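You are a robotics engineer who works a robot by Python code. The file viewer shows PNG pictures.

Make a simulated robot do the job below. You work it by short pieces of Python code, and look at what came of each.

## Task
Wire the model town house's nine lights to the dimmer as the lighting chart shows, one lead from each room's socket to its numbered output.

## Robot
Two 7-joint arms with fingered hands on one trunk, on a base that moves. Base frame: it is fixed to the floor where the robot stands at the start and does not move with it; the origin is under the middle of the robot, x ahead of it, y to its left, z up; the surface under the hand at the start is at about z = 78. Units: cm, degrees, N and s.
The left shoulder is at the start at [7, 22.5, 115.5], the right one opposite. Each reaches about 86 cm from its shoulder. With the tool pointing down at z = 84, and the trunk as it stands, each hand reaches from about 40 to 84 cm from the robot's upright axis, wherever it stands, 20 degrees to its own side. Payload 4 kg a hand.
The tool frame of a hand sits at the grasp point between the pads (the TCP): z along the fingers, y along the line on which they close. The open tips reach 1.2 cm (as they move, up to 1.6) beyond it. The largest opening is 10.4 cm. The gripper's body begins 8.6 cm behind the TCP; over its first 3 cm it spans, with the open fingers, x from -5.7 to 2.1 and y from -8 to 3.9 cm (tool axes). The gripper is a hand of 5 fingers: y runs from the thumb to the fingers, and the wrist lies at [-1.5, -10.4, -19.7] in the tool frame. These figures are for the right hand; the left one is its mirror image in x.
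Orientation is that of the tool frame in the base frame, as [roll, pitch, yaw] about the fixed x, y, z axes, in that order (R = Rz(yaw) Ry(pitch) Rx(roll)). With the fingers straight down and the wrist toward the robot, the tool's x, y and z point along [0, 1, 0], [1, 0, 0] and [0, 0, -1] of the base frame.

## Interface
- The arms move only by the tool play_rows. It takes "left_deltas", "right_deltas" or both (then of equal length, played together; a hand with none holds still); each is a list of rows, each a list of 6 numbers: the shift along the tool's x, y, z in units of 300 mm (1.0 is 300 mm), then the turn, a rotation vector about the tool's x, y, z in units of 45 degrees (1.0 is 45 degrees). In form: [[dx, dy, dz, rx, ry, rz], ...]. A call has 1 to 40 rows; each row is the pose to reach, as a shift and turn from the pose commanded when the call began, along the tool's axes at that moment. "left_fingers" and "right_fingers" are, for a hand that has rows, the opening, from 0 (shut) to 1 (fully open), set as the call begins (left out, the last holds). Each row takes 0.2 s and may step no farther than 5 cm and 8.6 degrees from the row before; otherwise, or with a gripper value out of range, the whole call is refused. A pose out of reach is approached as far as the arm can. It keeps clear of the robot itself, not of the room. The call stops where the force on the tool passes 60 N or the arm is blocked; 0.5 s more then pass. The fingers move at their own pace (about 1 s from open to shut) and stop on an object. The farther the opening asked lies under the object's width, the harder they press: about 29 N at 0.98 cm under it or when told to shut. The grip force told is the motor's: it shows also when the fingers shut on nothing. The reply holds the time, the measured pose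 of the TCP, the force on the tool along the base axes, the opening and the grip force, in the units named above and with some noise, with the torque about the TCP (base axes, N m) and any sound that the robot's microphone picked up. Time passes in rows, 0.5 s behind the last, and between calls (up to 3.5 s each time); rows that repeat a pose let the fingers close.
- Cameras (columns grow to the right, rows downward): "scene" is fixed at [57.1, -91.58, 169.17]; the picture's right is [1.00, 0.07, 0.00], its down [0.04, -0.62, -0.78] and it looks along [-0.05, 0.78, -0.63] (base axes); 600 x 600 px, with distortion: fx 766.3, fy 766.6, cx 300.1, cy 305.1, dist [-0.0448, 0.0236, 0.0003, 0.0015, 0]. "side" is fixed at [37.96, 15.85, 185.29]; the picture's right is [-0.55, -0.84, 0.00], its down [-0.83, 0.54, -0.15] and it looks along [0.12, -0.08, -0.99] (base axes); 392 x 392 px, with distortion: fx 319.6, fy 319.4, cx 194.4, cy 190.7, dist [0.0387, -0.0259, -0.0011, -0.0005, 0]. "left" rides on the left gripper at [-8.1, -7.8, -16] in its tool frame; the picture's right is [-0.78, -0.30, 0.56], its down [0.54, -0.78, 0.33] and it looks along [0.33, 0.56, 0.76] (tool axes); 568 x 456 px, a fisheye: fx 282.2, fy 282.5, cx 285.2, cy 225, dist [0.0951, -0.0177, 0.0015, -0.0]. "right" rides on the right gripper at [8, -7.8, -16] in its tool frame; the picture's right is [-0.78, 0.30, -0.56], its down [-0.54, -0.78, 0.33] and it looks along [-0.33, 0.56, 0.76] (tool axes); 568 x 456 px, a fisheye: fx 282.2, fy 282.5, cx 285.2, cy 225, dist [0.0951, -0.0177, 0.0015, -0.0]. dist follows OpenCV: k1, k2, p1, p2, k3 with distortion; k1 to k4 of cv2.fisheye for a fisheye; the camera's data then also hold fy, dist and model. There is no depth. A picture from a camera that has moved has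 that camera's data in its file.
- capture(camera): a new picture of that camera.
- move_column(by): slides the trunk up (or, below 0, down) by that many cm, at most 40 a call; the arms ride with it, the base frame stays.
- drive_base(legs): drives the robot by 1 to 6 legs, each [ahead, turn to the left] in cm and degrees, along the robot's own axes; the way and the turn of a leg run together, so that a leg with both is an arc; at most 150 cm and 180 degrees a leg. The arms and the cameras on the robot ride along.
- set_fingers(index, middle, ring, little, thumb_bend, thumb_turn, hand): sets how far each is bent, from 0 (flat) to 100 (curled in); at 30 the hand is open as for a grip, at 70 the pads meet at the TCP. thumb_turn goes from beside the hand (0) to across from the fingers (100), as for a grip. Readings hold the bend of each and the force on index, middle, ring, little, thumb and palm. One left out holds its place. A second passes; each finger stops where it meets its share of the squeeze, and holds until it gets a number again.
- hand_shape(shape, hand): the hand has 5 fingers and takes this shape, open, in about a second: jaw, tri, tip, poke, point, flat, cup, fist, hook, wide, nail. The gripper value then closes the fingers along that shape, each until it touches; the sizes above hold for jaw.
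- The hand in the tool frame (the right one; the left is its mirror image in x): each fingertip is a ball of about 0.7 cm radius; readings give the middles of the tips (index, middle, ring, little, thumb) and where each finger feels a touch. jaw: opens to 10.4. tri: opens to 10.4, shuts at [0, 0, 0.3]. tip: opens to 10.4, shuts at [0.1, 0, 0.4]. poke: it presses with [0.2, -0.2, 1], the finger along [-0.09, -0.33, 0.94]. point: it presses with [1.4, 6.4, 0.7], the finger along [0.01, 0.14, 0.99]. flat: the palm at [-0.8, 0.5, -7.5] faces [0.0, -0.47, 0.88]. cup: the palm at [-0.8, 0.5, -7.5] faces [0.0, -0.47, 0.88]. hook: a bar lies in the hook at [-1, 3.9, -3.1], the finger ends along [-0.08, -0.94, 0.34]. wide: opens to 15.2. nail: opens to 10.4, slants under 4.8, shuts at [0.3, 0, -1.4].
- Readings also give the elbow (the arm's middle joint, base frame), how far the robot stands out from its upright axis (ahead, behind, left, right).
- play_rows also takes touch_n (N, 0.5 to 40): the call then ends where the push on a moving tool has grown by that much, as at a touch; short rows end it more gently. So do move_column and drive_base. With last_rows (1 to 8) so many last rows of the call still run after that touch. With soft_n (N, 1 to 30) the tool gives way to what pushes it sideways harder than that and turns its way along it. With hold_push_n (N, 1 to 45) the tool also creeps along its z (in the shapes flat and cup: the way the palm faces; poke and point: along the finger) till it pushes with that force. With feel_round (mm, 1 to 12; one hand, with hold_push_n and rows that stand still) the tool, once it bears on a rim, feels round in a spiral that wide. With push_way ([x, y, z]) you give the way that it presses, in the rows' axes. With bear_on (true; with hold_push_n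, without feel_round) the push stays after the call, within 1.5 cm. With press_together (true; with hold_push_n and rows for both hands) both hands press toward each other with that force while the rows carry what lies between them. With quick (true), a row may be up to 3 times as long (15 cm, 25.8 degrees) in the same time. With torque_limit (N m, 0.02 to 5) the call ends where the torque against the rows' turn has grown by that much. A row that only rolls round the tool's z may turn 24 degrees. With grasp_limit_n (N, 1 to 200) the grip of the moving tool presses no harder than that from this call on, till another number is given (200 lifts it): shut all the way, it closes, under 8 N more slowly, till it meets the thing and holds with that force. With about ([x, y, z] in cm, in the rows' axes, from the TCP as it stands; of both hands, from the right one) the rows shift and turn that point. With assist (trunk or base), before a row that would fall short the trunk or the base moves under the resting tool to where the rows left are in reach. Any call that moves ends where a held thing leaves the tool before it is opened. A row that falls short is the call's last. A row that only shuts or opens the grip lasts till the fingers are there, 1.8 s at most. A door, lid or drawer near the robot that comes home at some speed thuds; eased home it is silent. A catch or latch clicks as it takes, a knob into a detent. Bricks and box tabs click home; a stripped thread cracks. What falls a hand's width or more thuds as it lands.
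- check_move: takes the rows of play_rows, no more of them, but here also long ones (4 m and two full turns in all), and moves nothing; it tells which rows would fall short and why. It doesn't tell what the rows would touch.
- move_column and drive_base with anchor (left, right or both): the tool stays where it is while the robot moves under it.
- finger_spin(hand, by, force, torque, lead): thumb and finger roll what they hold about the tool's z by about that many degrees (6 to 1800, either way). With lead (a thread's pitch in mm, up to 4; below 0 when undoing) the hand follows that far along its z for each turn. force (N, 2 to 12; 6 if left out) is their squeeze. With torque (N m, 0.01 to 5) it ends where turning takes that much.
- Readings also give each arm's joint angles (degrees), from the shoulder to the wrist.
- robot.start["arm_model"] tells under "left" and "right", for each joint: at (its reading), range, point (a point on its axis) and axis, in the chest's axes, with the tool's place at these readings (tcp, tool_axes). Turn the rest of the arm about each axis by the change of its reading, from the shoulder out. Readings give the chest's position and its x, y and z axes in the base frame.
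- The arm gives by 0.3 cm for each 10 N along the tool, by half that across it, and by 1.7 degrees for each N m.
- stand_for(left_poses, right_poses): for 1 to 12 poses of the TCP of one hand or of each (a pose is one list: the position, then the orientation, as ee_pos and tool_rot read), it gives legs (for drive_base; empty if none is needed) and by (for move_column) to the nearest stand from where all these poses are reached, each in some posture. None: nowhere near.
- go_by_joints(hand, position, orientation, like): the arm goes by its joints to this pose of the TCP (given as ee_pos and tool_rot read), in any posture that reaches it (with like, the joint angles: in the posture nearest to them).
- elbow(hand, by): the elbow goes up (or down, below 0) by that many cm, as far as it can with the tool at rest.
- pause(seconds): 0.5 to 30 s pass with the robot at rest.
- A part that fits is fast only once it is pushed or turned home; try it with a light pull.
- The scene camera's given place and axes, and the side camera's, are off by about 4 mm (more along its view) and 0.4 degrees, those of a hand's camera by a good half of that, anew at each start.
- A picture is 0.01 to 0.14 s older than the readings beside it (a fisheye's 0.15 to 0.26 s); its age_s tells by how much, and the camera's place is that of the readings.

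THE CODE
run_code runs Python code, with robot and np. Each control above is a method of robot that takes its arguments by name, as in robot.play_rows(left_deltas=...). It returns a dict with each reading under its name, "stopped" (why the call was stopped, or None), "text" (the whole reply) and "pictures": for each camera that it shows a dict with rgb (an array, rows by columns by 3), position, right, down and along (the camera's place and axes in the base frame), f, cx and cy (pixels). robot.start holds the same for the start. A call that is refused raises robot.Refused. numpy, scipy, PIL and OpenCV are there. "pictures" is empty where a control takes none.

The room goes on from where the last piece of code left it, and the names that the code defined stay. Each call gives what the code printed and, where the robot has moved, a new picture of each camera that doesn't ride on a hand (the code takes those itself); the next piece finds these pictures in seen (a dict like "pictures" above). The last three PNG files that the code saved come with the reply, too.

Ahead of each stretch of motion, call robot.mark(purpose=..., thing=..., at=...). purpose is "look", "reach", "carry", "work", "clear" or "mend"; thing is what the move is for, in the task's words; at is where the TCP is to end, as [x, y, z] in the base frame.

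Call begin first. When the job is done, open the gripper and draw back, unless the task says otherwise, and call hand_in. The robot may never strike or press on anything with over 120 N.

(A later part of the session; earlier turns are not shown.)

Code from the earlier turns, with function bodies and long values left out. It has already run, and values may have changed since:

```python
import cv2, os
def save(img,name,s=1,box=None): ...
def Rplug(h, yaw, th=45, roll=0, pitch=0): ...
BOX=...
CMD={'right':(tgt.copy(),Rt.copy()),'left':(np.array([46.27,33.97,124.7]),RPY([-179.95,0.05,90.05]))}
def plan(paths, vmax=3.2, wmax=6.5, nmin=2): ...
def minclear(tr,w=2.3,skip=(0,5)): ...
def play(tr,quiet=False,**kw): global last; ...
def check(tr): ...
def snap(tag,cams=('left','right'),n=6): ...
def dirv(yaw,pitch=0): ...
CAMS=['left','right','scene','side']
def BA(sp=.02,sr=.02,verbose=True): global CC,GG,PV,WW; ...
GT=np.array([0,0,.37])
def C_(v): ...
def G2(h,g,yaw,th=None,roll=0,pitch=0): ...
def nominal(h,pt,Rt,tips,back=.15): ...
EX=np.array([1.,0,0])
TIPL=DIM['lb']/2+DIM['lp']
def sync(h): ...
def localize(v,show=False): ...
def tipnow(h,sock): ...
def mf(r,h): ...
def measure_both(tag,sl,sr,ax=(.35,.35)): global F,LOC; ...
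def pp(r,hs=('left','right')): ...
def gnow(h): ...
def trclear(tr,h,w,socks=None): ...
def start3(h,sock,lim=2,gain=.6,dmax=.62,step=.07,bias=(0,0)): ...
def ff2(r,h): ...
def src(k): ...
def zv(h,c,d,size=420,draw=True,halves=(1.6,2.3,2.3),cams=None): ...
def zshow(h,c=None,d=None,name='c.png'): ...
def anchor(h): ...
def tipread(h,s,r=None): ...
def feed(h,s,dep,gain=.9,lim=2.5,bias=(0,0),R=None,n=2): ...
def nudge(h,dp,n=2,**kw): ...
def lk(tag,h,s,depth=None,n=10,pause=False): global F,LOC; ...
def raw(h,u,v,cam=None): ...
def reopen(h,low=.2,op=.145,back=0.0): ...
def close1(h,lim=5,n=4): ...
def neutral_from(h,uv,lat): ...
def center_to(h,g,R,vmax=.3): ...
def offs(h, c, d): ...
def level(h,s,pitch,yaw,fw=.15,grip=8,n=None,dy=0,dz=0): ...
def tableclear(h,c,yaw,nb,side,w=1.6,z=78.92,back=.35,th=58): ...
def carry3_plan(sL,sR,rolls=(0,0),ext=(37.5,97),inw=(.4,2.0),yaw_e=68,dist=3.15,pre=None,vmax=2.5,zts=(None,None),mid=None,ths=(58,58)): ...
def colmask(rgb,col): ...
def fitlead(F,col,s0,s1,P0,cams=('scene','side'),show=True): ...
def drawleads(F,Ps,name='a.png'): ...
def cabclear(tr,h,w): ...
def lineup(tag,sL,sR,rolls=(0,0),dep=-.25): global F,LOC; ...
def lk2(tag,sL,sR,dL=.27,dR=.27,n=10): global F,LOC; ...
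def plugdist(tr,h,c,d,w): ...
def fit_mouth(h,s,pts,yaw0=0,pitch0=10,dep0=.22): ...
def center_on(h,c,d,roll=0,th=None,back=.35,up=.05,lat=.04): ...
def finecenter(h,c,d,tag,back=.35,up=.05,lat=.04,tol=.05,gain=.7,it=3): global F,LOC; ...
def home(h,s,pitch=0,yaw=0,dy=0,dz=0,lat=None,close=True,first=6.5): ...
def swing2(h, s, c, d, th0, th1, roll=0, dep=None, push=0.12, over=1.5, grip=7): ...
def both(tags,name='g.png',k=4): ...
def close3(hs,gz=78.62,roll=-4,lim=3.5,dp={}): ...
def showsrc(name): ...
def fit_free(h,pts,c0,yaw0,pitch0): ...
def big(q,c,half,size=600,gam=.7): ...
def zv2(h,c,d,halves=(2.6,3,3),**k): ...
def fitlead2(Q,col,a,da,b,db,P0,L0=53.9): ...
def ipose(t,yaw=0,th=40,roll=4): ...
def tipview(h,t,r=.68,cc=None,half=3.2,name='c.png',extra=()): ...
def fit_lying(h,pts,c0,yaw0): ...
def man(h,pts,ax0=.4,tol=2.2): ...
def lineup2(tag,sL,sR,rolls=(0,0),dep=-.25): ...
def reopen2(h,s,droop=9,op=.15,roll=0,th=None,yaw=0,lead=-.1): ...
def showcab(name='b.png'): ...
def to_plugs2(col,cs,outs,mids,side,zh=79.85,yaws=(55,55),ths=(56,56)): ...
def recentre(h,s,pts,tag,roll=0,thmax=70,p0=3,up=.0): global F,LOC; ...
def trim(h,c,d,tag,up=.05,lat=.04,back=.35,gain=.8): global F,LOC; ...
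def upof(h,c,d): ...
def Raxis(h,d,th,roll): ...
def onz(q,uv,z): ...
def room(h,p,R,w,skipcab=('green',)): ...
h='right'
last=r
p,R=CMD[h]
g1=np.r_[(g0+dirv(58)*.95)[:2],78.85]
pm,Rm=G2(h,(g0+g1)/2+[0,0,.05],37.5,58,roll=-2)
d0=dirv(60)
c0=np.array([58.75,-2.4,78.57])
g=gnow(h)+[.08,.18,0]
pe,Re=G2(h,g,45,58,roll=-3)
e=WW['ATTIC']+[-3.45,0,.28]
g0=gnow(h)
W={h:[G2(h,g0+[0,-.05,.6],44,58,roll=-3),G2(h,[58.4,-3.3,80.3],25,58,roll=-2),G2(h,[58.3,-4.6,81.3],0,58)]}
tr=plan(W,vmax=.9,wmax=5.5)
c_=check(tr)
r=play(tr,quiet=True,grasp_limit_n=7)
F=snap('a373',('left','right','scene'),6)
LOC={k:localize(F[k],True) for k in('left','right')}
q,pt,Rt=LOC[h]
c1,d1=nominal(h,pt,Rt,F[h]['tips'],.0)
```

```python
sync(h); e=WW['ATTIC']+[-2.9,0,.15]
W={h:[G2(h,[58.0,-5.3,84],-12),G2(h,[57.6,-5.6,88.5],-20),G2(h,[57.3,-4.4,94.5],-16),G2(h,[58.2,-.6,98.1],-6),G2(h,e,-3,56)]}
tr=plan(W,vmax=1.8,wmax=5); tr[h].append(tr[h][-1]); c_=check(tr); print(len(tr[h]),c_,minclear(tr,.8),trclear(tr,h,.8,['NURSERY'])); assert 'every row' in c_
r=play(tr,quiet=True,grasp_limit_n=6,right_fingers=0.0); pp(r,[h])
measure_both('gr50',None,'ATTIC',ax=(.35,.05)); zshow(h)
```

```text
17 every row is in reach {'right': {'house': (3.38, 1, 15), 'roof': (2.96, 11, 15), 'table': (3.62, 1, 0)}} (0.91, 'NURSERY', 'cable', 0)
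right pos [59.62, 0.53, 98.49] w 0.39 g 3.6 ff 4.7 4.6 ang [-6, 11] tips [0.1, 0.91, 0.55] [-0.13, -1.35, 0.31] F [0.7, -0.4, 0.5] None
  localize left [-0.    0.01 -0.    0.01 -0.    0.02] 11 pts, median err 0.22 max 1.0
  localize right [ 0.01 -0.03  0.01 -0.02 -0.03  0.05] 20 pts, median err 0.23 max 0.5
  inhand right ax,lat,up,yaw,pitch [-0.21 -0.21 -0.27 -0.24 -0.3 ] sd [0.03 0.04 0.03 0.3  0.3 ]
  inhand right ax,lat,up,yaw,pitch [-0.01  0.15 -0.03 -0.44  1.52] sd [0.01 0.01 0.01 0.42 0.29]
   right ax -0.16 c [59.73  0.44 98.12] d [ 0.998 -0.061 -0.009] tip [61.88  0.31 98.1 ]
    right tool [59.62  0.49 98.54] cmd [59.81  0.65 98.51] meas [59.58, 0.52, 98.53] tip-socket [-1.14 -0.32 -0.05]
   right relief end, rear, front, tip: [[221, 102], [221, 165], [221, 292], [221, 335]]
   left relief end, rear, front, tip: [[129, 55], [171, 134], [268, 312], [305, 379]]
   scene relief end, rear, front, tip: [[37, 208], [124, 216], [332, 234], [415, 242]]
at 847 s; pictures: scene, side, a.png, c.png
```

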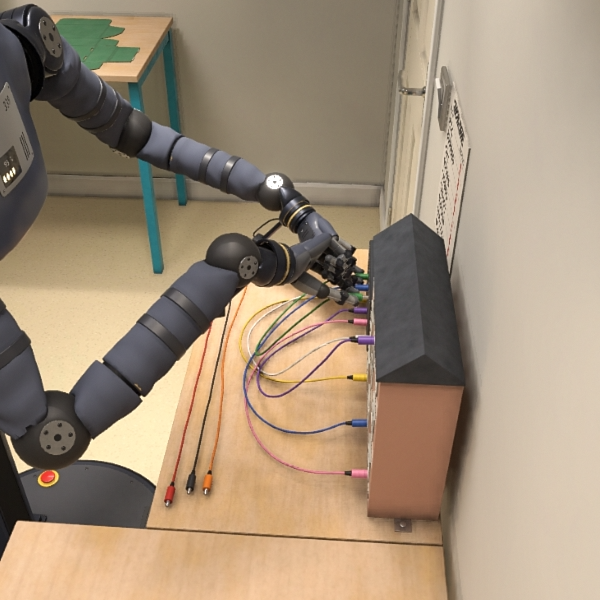

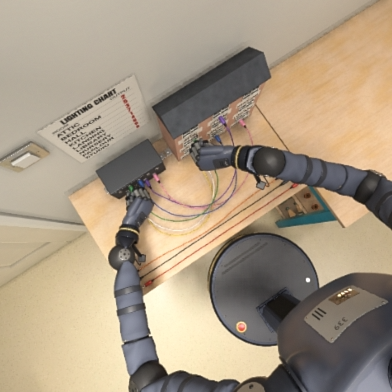

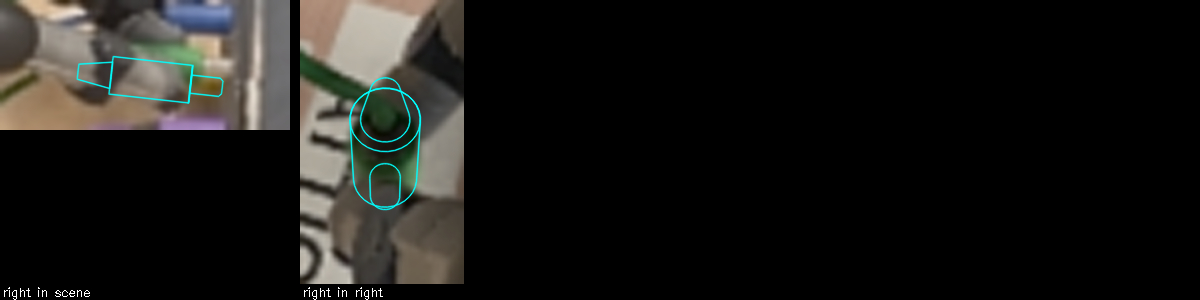

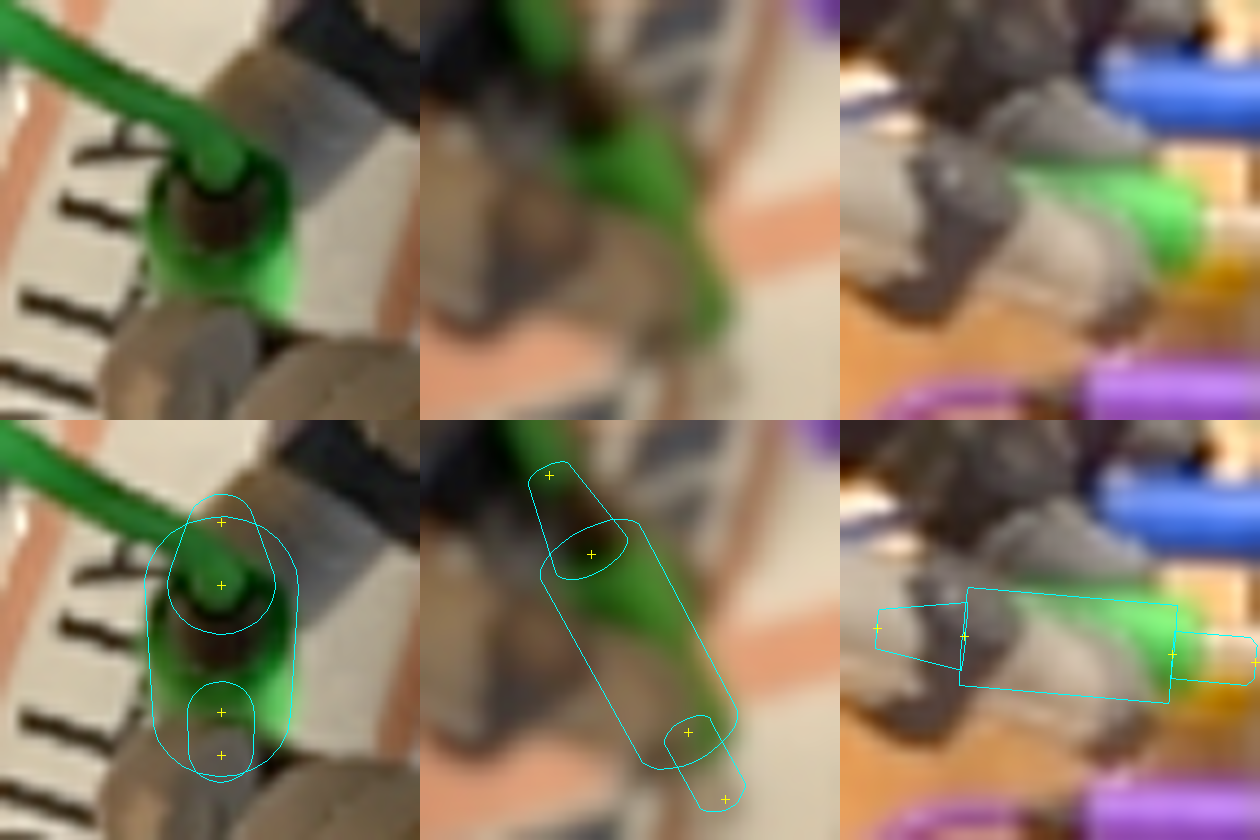

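```python
c,d=man('right',[('right',-1.2,219,206,4),('right',-2.2,218,164,7),('left',-1.2,205,148,14),('left',1.2,285,320,12),('scene',1.2,360,230,5)],.1); print(tipnow('right','ATTIC')); offs('right',c,d)
zshow(h)
```

```text
right x [0.04 0.05 0.01 4.45 0.53] sd [0.05 0.05 0.04 2.03 1.7 ] res [-0.2  0.5 -0.2 -0.6 -1.6  0.  -0.5  1.2 -0.2  0.7  0.1  0.5  0.   0.7  0.1] 
   c [60.03  0.32 98.15] yaw,pitch [ 1.4 -1.5] tip [62.18  0.37 98.09]
[-0.83 -0.26 -0.06]
   plug from G: across -0.16 (want .04) up -0.18 (want -.05) pinch behind middle 0.11
   right relief end, rear, front, tip: [[217, 133], [218, 182], [222, 280], [223, 313]]
   left relief end, rear, front, tip: [[129, 43], [171, 125], [267, 311], [304, 381]]
   scene relief end, rear, front, tip: [[36, 209], [123, 213], [333, 223], [415, 227]]
at 847 s; pictures: c.png
```

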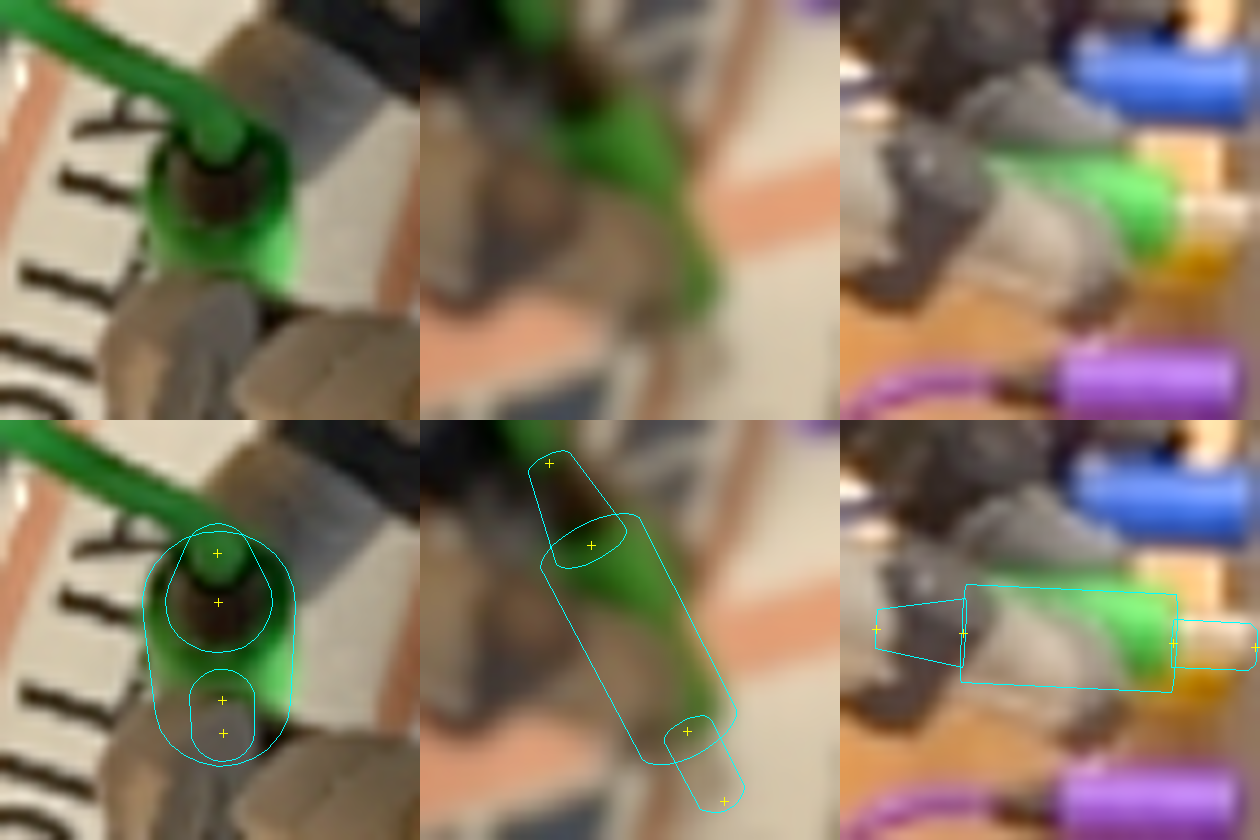

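```python
lineup2('gr51',None,'ATTIC',(0,0))
```

```text
right move [ 0.57  0.32 -0.01] turn 2.1
right tip [-0.49  0.08 -0.12] tool [59.96  0.88 98.42] cmd [60.19  0.81 98.53] reading [60.13, 1.03, 98.52] (4.7, 4.6)
   right relief end, rear, front, tip: [[217, 133], [218, 182], [221, 280], [223, 313]]
   left relief end, rear, front, tip: [[139, 42], [179, 123], [272, 307], [307, 376]]
   scene relief end, rear, front, tip: [[27, 212], [114, 215], [323, 224], [406, 228]]
at 848 s; pictures: scene, side, c.png
```

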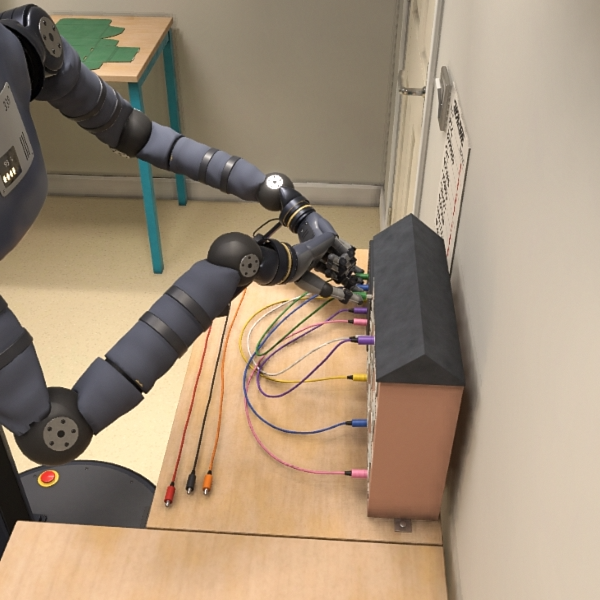

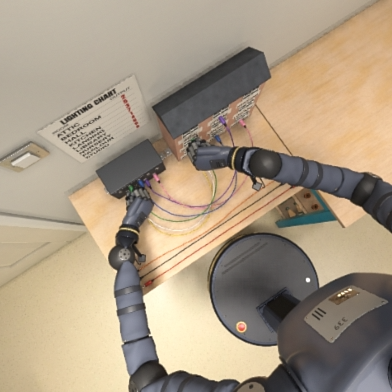

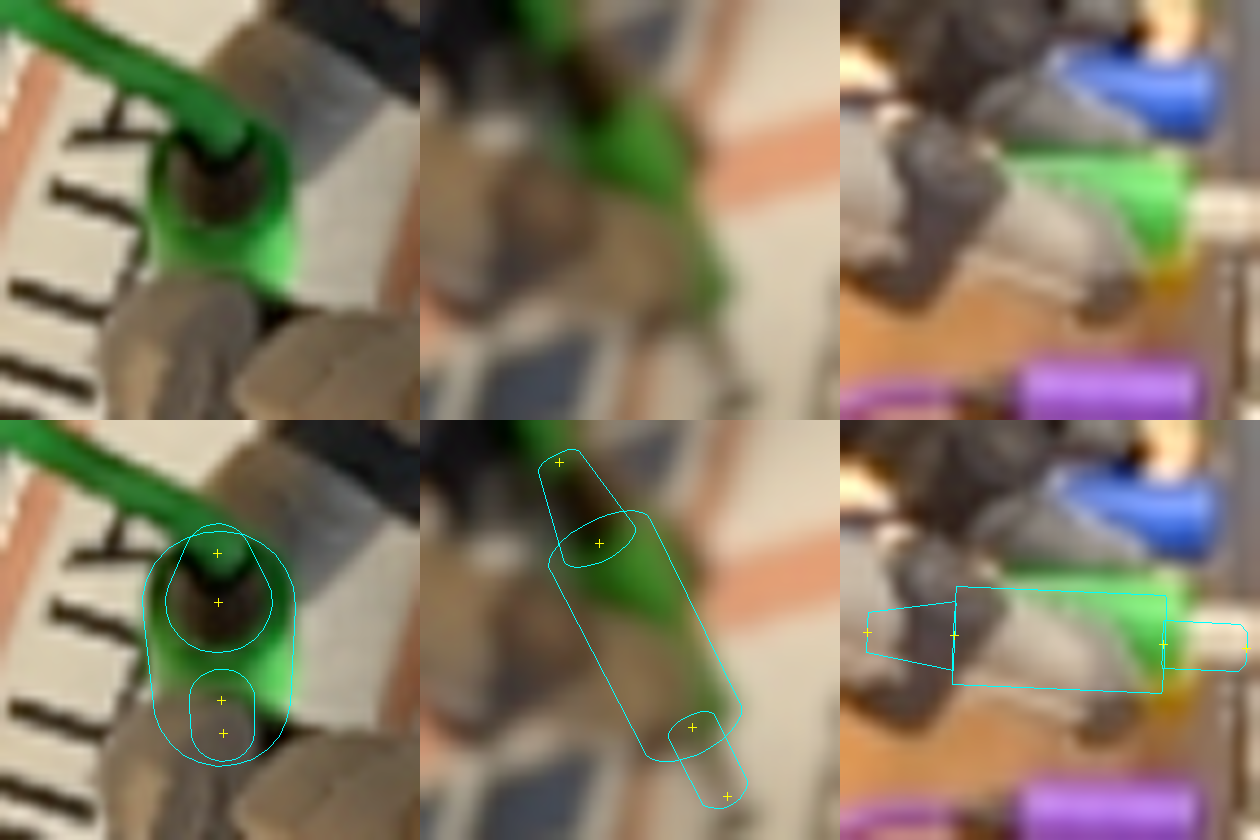

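```python
lk('a376','right','ATTIC',n=10)
```

```text
right rigid tip [-0.49  0.08 -0.11] tool [59.96  0.88 98.42] reading [60.13, 1.03, 98.52] cmd [60.19  0.81 98.53]
   right relief end, rear, front, tip: [[217, 133], [218, 182], [221, 280], [223, 313]]
   left relief end, rear, front, tip: [[139, 42], [179, 123], [272, 307], [307, 376]]
   scene relief end, rear, front, tip: [[27, 212], [114, 215], [323, 224], [406, 228]]
at 848 s; pictures: c.png
```

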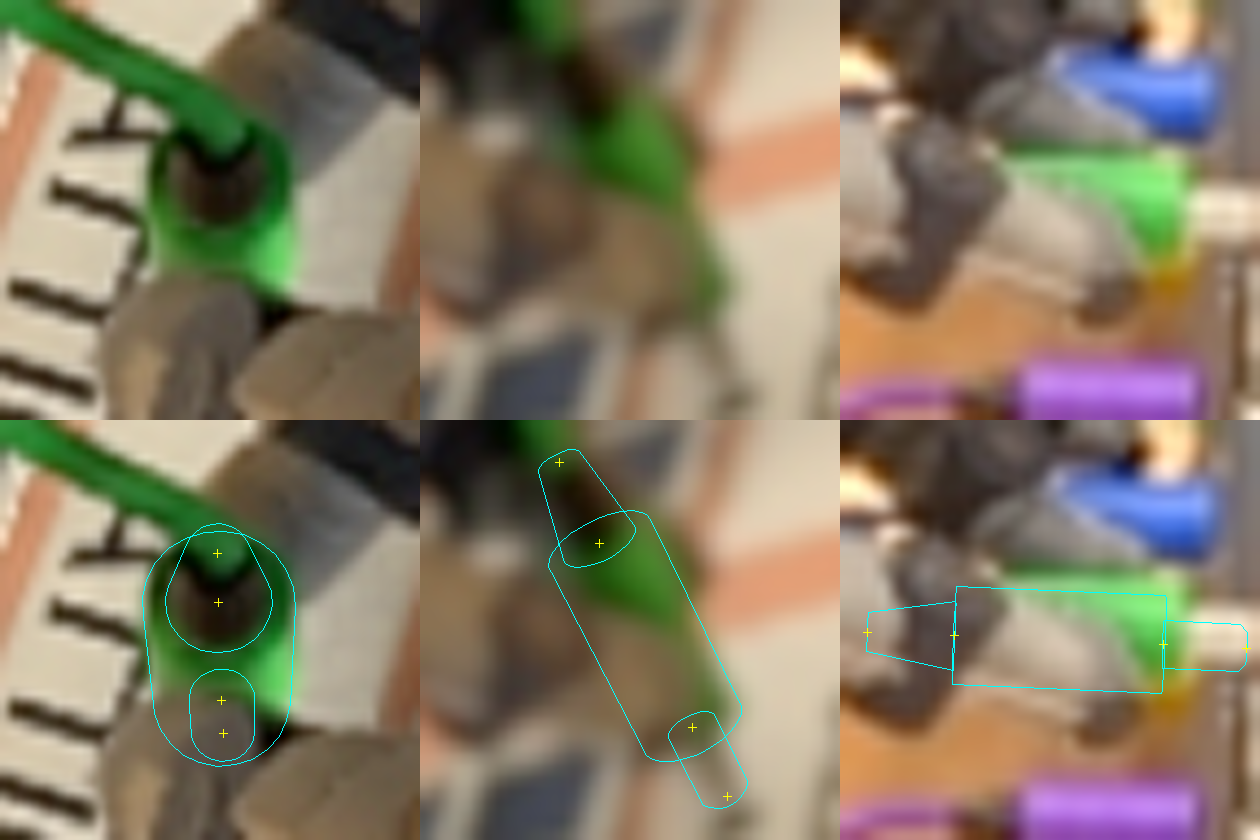

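```python
lk('a377','right','ATTIC',n=8,pause=True)
```

```text
right rigid tip [-0.23  0.11 -0.08] tool [60.21  0.92 98.44] reading [60.11, 1.01, 98.5] cmd [60.19  0.81 98.53]
   right relief end, rear, front, tip: [[217, 133], [218, 182], [221, 280], [223, 313]]
   left relief end, rear, front, tip: [[135, 43], [175, 123], [267, 306], [302, 374]]
   scene relief end, rear, front, tip: [[36, 209], [123, 212], [332, 221], [415, 225]]
at 849 s; pictures: scene, side, c.png
```

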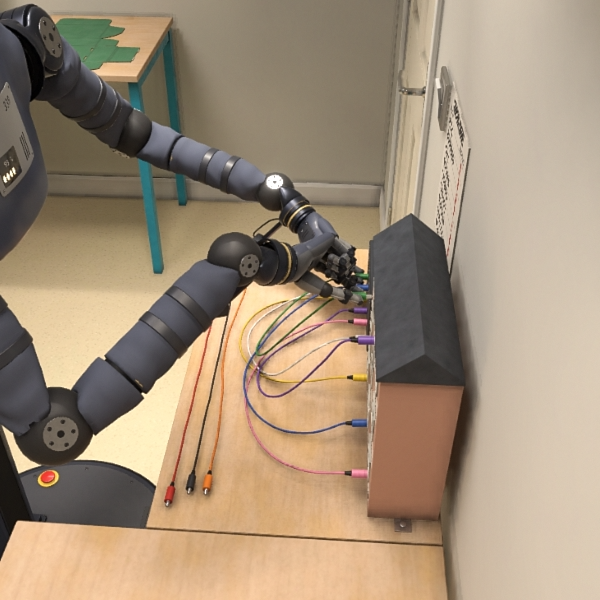

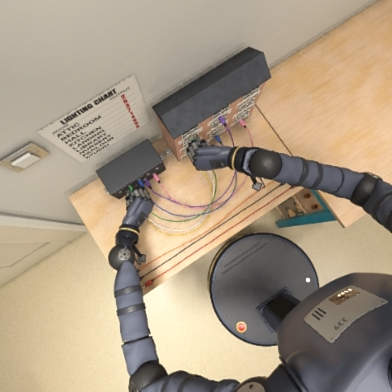

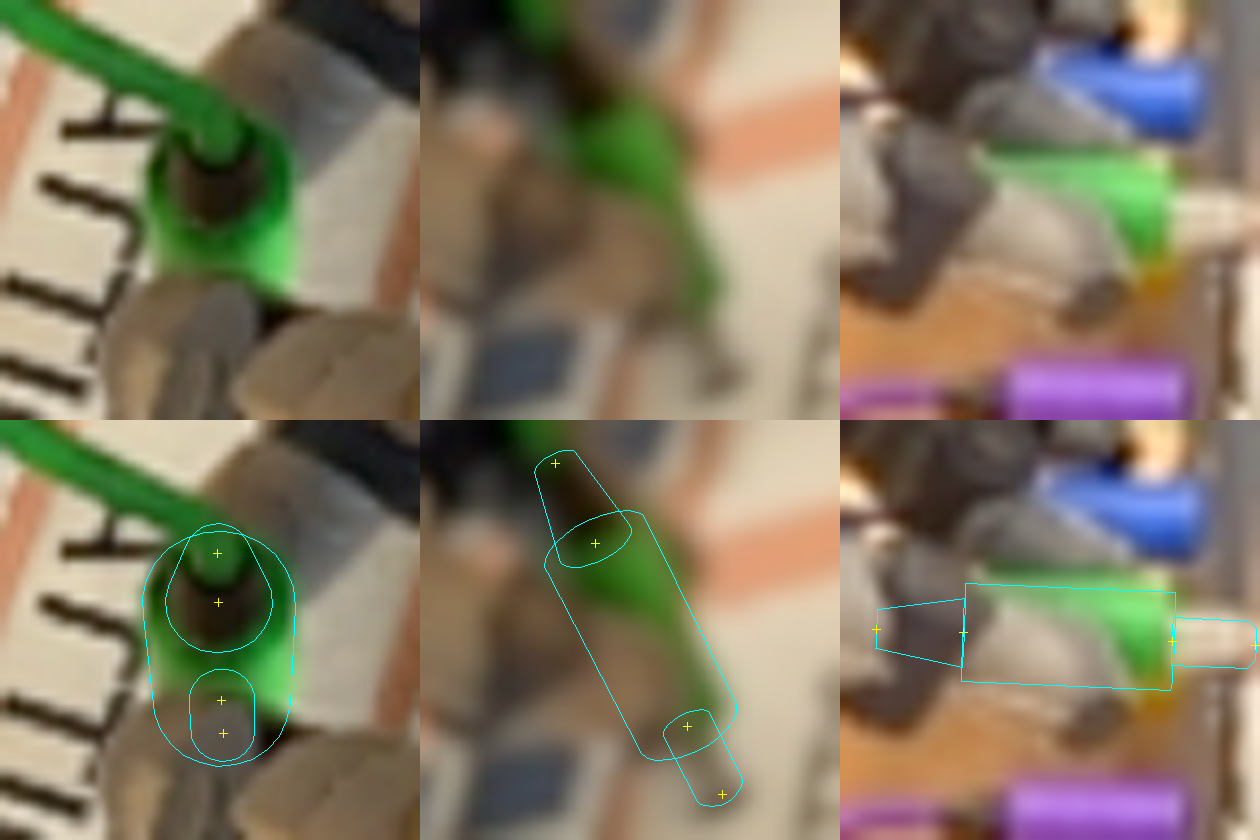

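```python
robot.mark(purpose='work',thing='start the green plug into the attic socket',at=list(CMD['right'][0]+[.6,0,0]))
d_,dep=start3('right','ATTIC',lim=2.5,gain=.7,dmax=.5,bias=(0,.02))
print(mf(last,'right'),ff2(last,'right'))
lk('a378','right','ATTIC',.27,n=4)
```

```text
right start: row depth 0.49 depth by reading 0.36 moved [ 0.59 -0.1   0.18] F [-3.1, 0.1, 0.3] ff 5.9 5.4 tips [0.1, 0.91, 0.55] [0.03, -1.18, 0.44]  the force on the tool changed by as much as 
[-3.1, 0.1, 0.3] (5.9, 5.4)
right rigid tip [ 0.32 -0.    0.13] tool [60.77  0.81 98.66] reading [60.7, 0.91, 98.68] cmd [60.82  0.74 98.6 ]
   right relief end, rear, front, tip: [[218, 133], [220, 182], [224, 282], [226, 315]]
   left relief end, rear, front, tip: [[140, 48], [179, 126], [270, 305], [305, 372]]
   scene relief end, rear, front, tip: [[27, 210], [115, 214], [324, 223], [407, 227]]
at 851 s; pictures: scene, side, c.png
```

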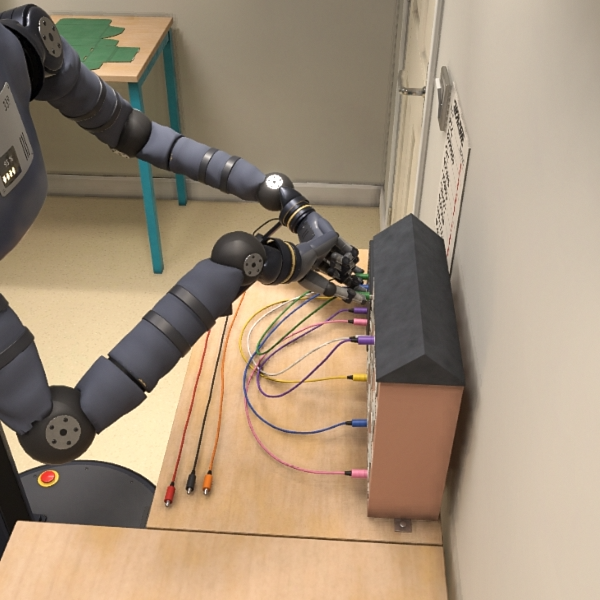

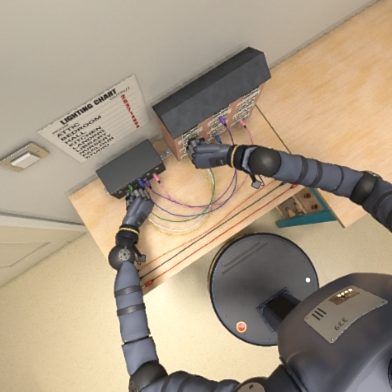

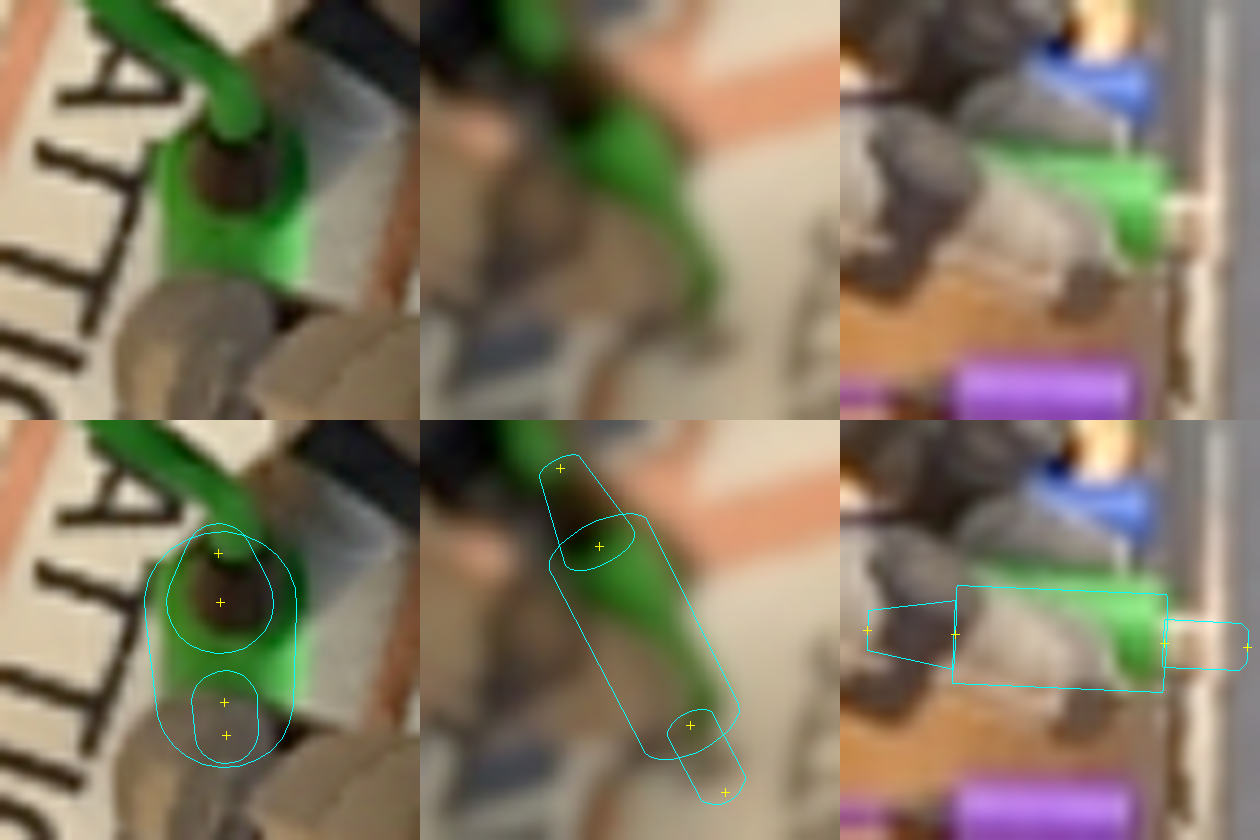

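```python
c,d=fit_mouth('right','ATTIC',[('right',-1.2,232,170,3),('right',-2.2,238,115,6),('scene',1.2,322,213,5)],0,-2,.27)
print(upof('right',c,d))
NEST=np.array([-.15,0,.35])
def tripose(h,c,d,th,back=.45,roll=0,yaw=0):
    R=Rplug(h,yaw,th,roll); n=NEST*np.array([1 if h=='right' else -1,1,1]); return c-d*back-R@n,R
for th in(80,88,95):
    dd=dirv(0,10); cc=WW['ATTIC']+[.08,0,0]+dd*(.16-TIPL); p,R=tripose(h,cc,dd,th)
    print(th,check({h:[(p,R)]}),room(h,p,R,2.2))
print(BOX['roof'])
```

```text
res [ 0.4 -0.2 -0.4  0.2  0.1  0.7 -0.1  0.1 -0.2  0.1  0.2] c [61.12  0.71 98.19] yaw,pitch -2.1 -0.9 depth 0.25 rear-axis [0.12 0.06]
   plug from G: across -0.07 (want .04) up -0.26 (want -.05) pinch behind middle 0.05
(np.float64(-0.26427383088937345), np.float64(-0.07254563689472115))
80 every row is in reach {}
88 every row is in reach {}
95 every row is in reach {}
([62.4, -24.95, 104.5], [74, 6.25, 109.5])
at 851 s; pictures: scene, side
```

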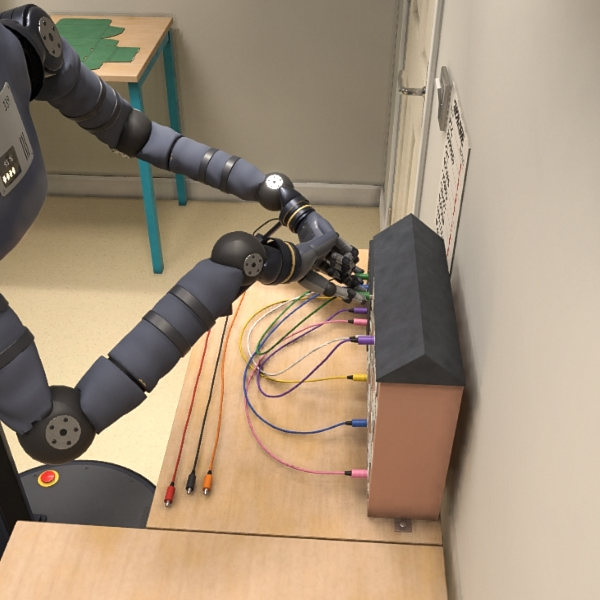

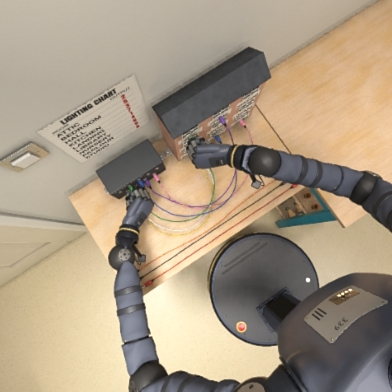

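```python
r=nudge('right',[.13,-.08,-.04],n=2)
F=snap('a379',('right','scene'),3)|{'left':F['left']}; LOC['right']=localize(F['right']); print(LOC[h][1],CMD[h][0]); A0=zv('right',WW['ATTIC']+[.27-TIPL,0,0],EX,size=300)
dd=dirv(0,10); cc=WW['ATTIC']+[.08,0,0]+dd*(.16-TIPL); pT,RT=tripose(h,cc,dd,88)
robot.mark(purpose='reach',thing='the green plug in the mouth of the attic socket, with thumb and two fingers',at=list(pT))
r=robot.hand_shape(shape='tri',hand='right'); last=r; print(r['right_gripper_width'],r['right_fingertips'])
tr=plan({h:[(pT,RT)]},vmax=1,wmax=7.5); tr[h].append(tr[h][-1]); print(len(tr[h]))
r=play(tr,quiet=True,right_fingers=.2,grasp_limit_n=12); pp(r,[h]); print(r['right_fingertips'],r['right_bend'])
F=snap('a380',('left','right','scene'),5); LOC={k:localize(F[k],True) for k in('left','right')}
zshow(h,cc,dd); save(A0,'a.png')
```

```text
right nudge [0.13, -0.08, -0.04] F [-2.7, 0.46, -0.02] ff (7.8, 6.6) None []
[60.82419868  0.72895044 98.61879788] [60.95415346  0.65681669 98.55821598]
   right relief end, rear, front, tip: [[155, 93], [156, 129], [159, 200], [160, 225]]
   left relief end, rear, front, tip: [[100, 34], [128, 90], [193, 218], [218, 266]]
   scene relief end, rear, front, tip: [[19, 150], [82, 153], [231, 159], [290, 162]]
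9.43 [[0.65, 5.18, 0.53], [-1.02, 4.95, 0.49], [-2.49, -0.86, -5.73], [-3.61, -0.68, -6.56], [-0.02, -5.85, 0.25]]
7
right pos [60.4, 0.78, 97.52] w 2.4 g 5.9 ff 0.0 0.1 ang None tips [0.91, 1.68, 0.44] [0.1, -1.6, 0.17] F [-0.1, -0.1, 0.3] None
[[0.91, 1.68, 0.44], [-0.82, 1.8, 0.26], [-2.53, -0.66, -5.63], [-3.62, -0.72, -6.22], [0.1, -1.6, 0.17]] [63.0, 62.0, 95.0, 96.0, 61.0, 100.0]
  localize left [-0.01  0.    0.01  0.01 -0.01  0.01] 11 pts, median err 0.24 max 0.9
  localize right [ 0.01  0.04 -0.02 -0.05 -0.01 -0.08] 20 pts, median err 0.25 max 0.8
   right relief end, rear, front, tip: [[314, 147], [261, 186], [150, 266], [112, 293]]
   left relief end, rear, front, tip: [[170, 39], [192, 122], [244, 310], [264, 380]]
   scene relief end, rear, front, tip: [[28, 247], [114, 239], [322, 219], [404, 211]]
at 855 s; pictures: scene, side, c.png, a.png
```

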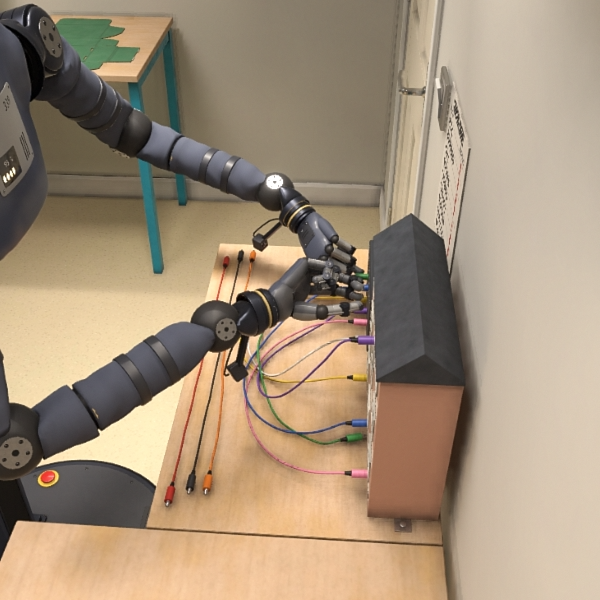

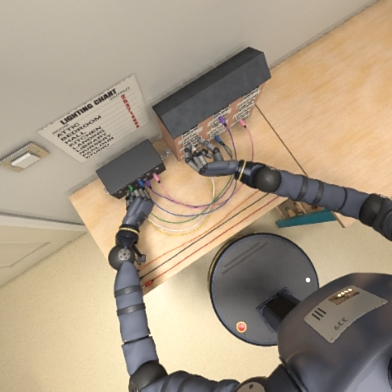

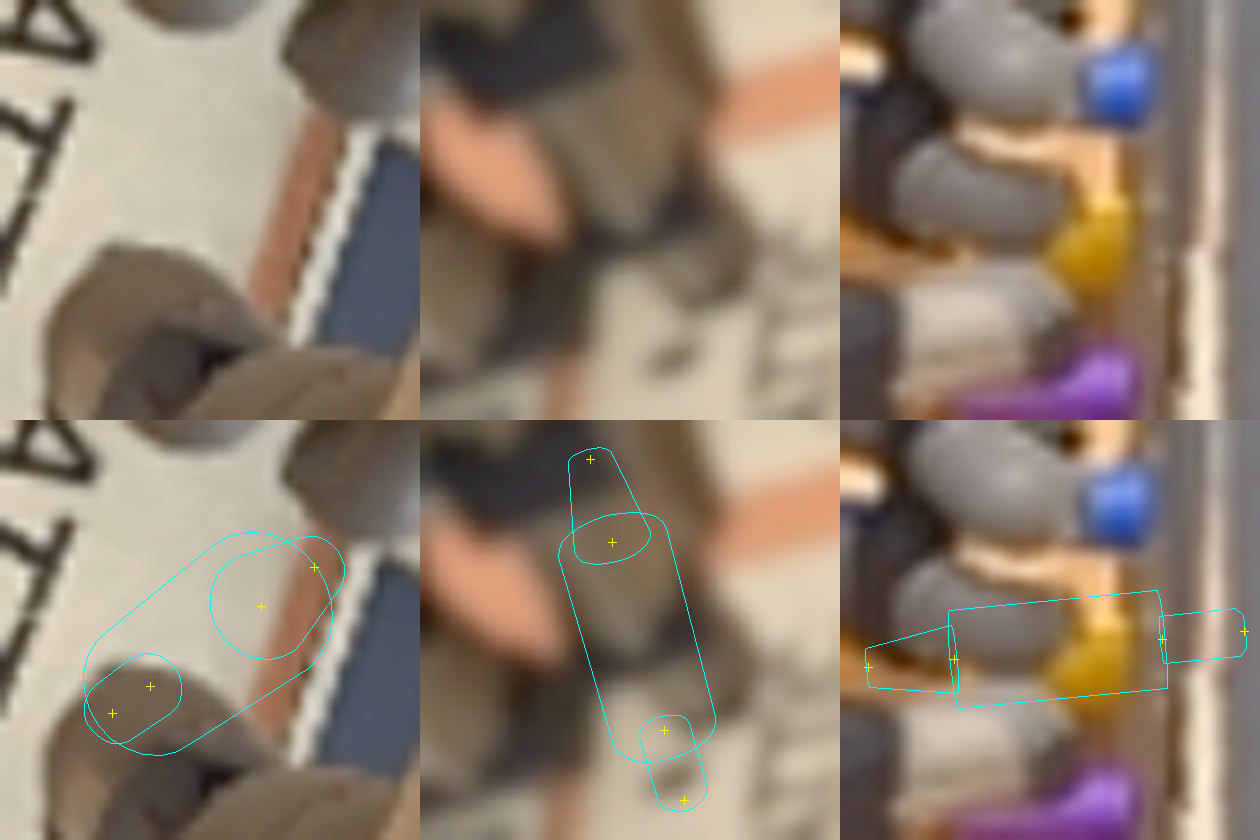

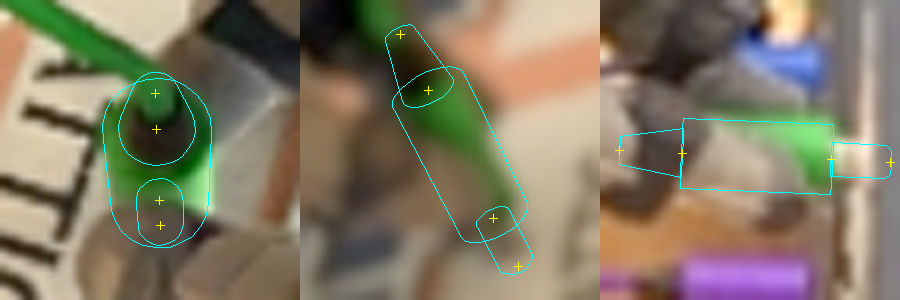

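```python
showsrc('src')
hits=[]
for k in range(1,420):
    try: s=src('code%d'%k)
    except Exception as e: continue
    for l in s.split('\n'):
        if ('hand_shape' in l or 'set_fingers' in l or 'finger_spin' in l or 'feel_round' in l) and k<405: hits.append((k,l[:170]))
for x in hits: print(x)
F=snap('a381',CAMS,10); LOC={k:localize(F[k]) for k in('left','right')}
c=np.array([60.5,-10,78.57])
save(np.vstack([np.hstack([big(LOC['right'][0],c,9,600),big(LOC['left'][0],c,9,600)]),np.hstack([big(C_(F['scene']),c,9,600),big(C_(F['side']),c,12,600)])]),'d.png')
q=C_(F['scene']); sc=4; im=cv2.resize(q['rgb'][230:520,150:400],None,fx=sc,fy=sc,interpolation=cv2.INTER_CUBIC); save(im,'b.png')
```

```text
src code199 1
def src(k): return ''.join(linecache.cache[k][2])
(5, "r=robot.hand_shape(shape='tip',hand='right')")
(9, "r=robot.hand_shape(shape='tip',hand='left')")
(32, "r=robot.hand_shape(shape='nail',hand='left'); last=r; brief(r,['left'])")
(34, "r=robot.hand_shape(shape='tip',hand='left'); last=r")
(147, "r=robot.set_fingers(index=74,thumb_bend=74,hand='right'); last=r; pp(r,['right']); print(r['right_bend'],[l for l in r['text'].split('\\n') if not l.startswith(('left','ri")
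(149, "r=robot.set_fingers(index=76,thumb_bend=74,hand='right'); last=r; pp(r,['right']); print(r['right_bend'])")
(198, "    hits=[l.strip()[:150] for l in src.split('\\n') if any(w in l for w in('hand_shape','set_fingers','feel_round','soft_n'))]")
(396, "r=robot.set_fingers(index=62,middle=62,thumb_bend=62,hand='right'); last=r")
at 855 s; pictures: d.png, b.png
```

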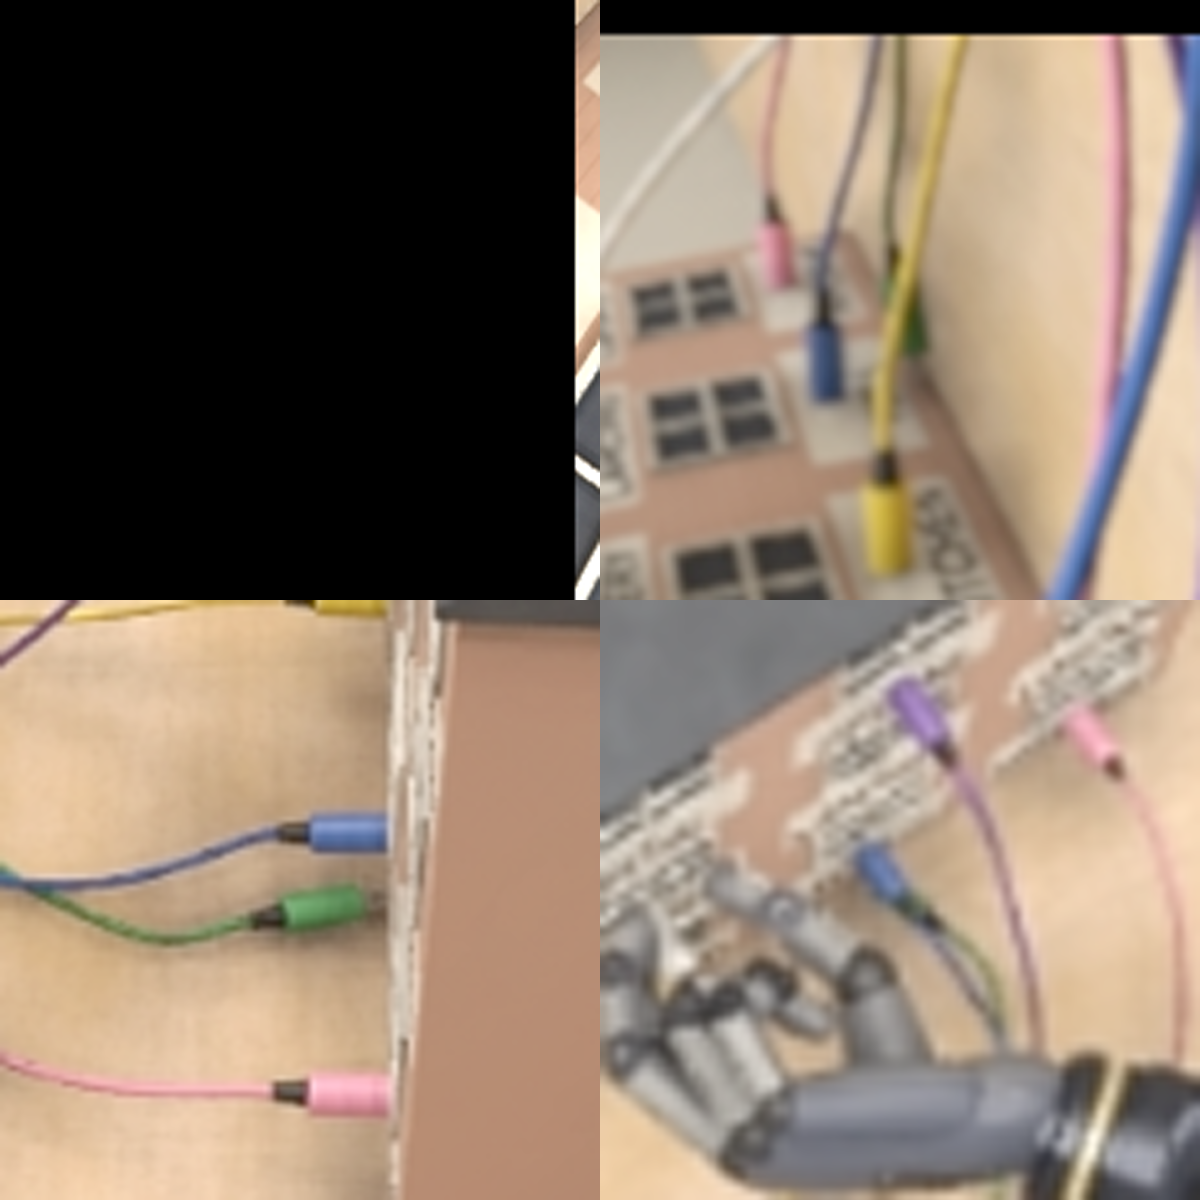

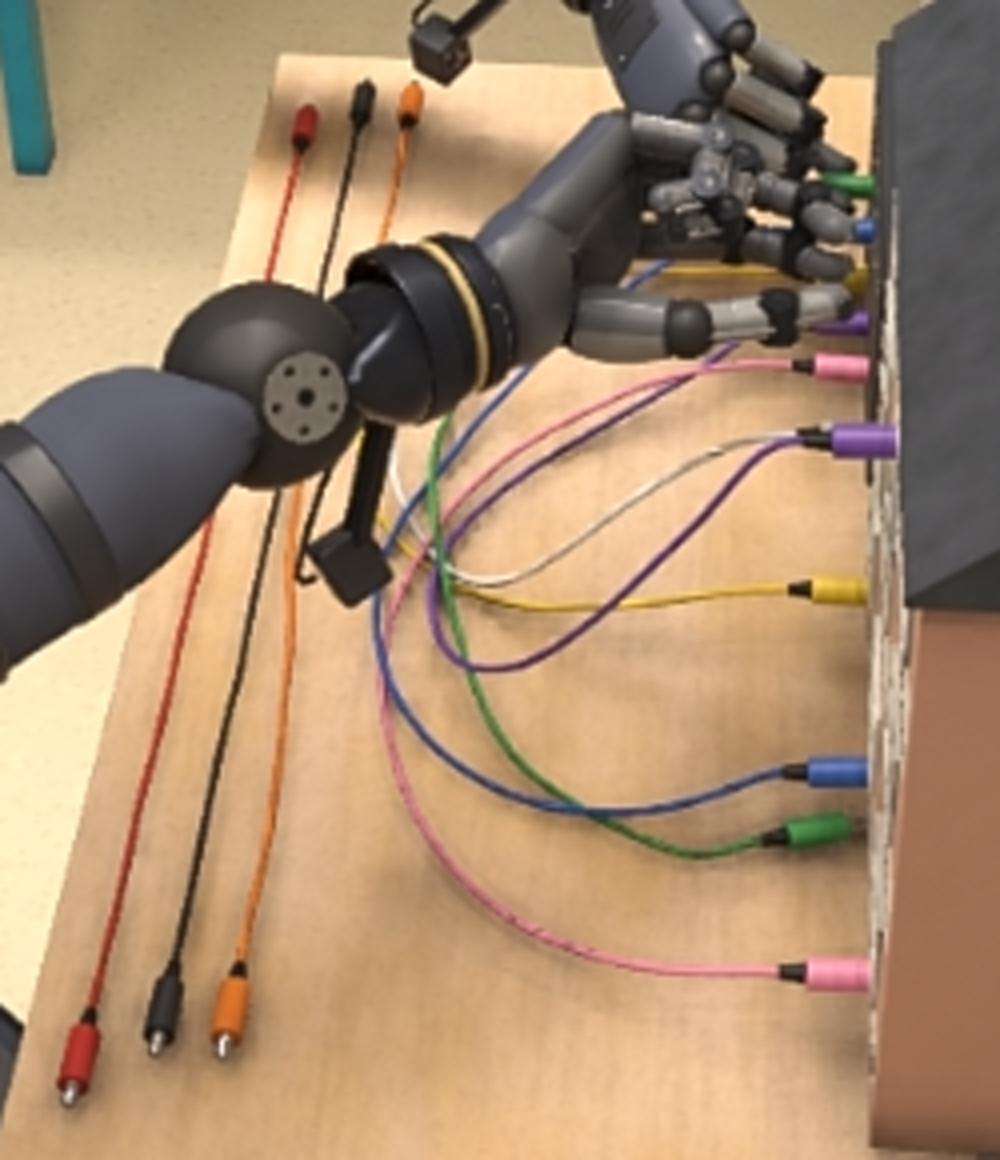

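```python
h='right'; sync(h)
W={h:[G2(h,[57.5,-.3,100],-3,76),G2(h,[53,-7,104],-15,60),G2(h,[49,-18,101],-32,52),G2(h,[47,-26,95],-40,50)]}
tr=plan(W,vmax=3.2,wmax=6.5); c_=check(tr); print(len(tr[h]),c_,[room(h,p,R,2.4) for p,R in tr[h]])
q=C_(F['scene']); sc=2
# the neighbouring table: its near edge in both fixed cameras
save(np.hstack([cv2.resize(F['scene']['rgb'],(800,800),interpolation=cv2.INTER_CUBIC),cv2.resize(F['side']['rgb'],(800,800),interpolation=cv2.INTER_CUBIC)]),'e.png'); print(BOX)
```

```text
15 every row is in reach [{}, {}, {}, {}, {}, {}, {}, {}, {}, {}, {}, {}, {}, {}, {}]
{'dimmer': ([63.05, 10.85, 70], [71.6, 29.47, 89.25]), 'house': ([63.0, -24.35, 70], [73, 5.65, 104.7]), 'roof': ([62.4, -24.95, 104.5], [74, 6.25, 109.5]), 'wall': ([74.5, -200, 0], [90, 200, 300]), 'table': ([32, -100, 70], [75, 43.4, 78.0])}
at 855 s; pictures: scene, side, e.png
```

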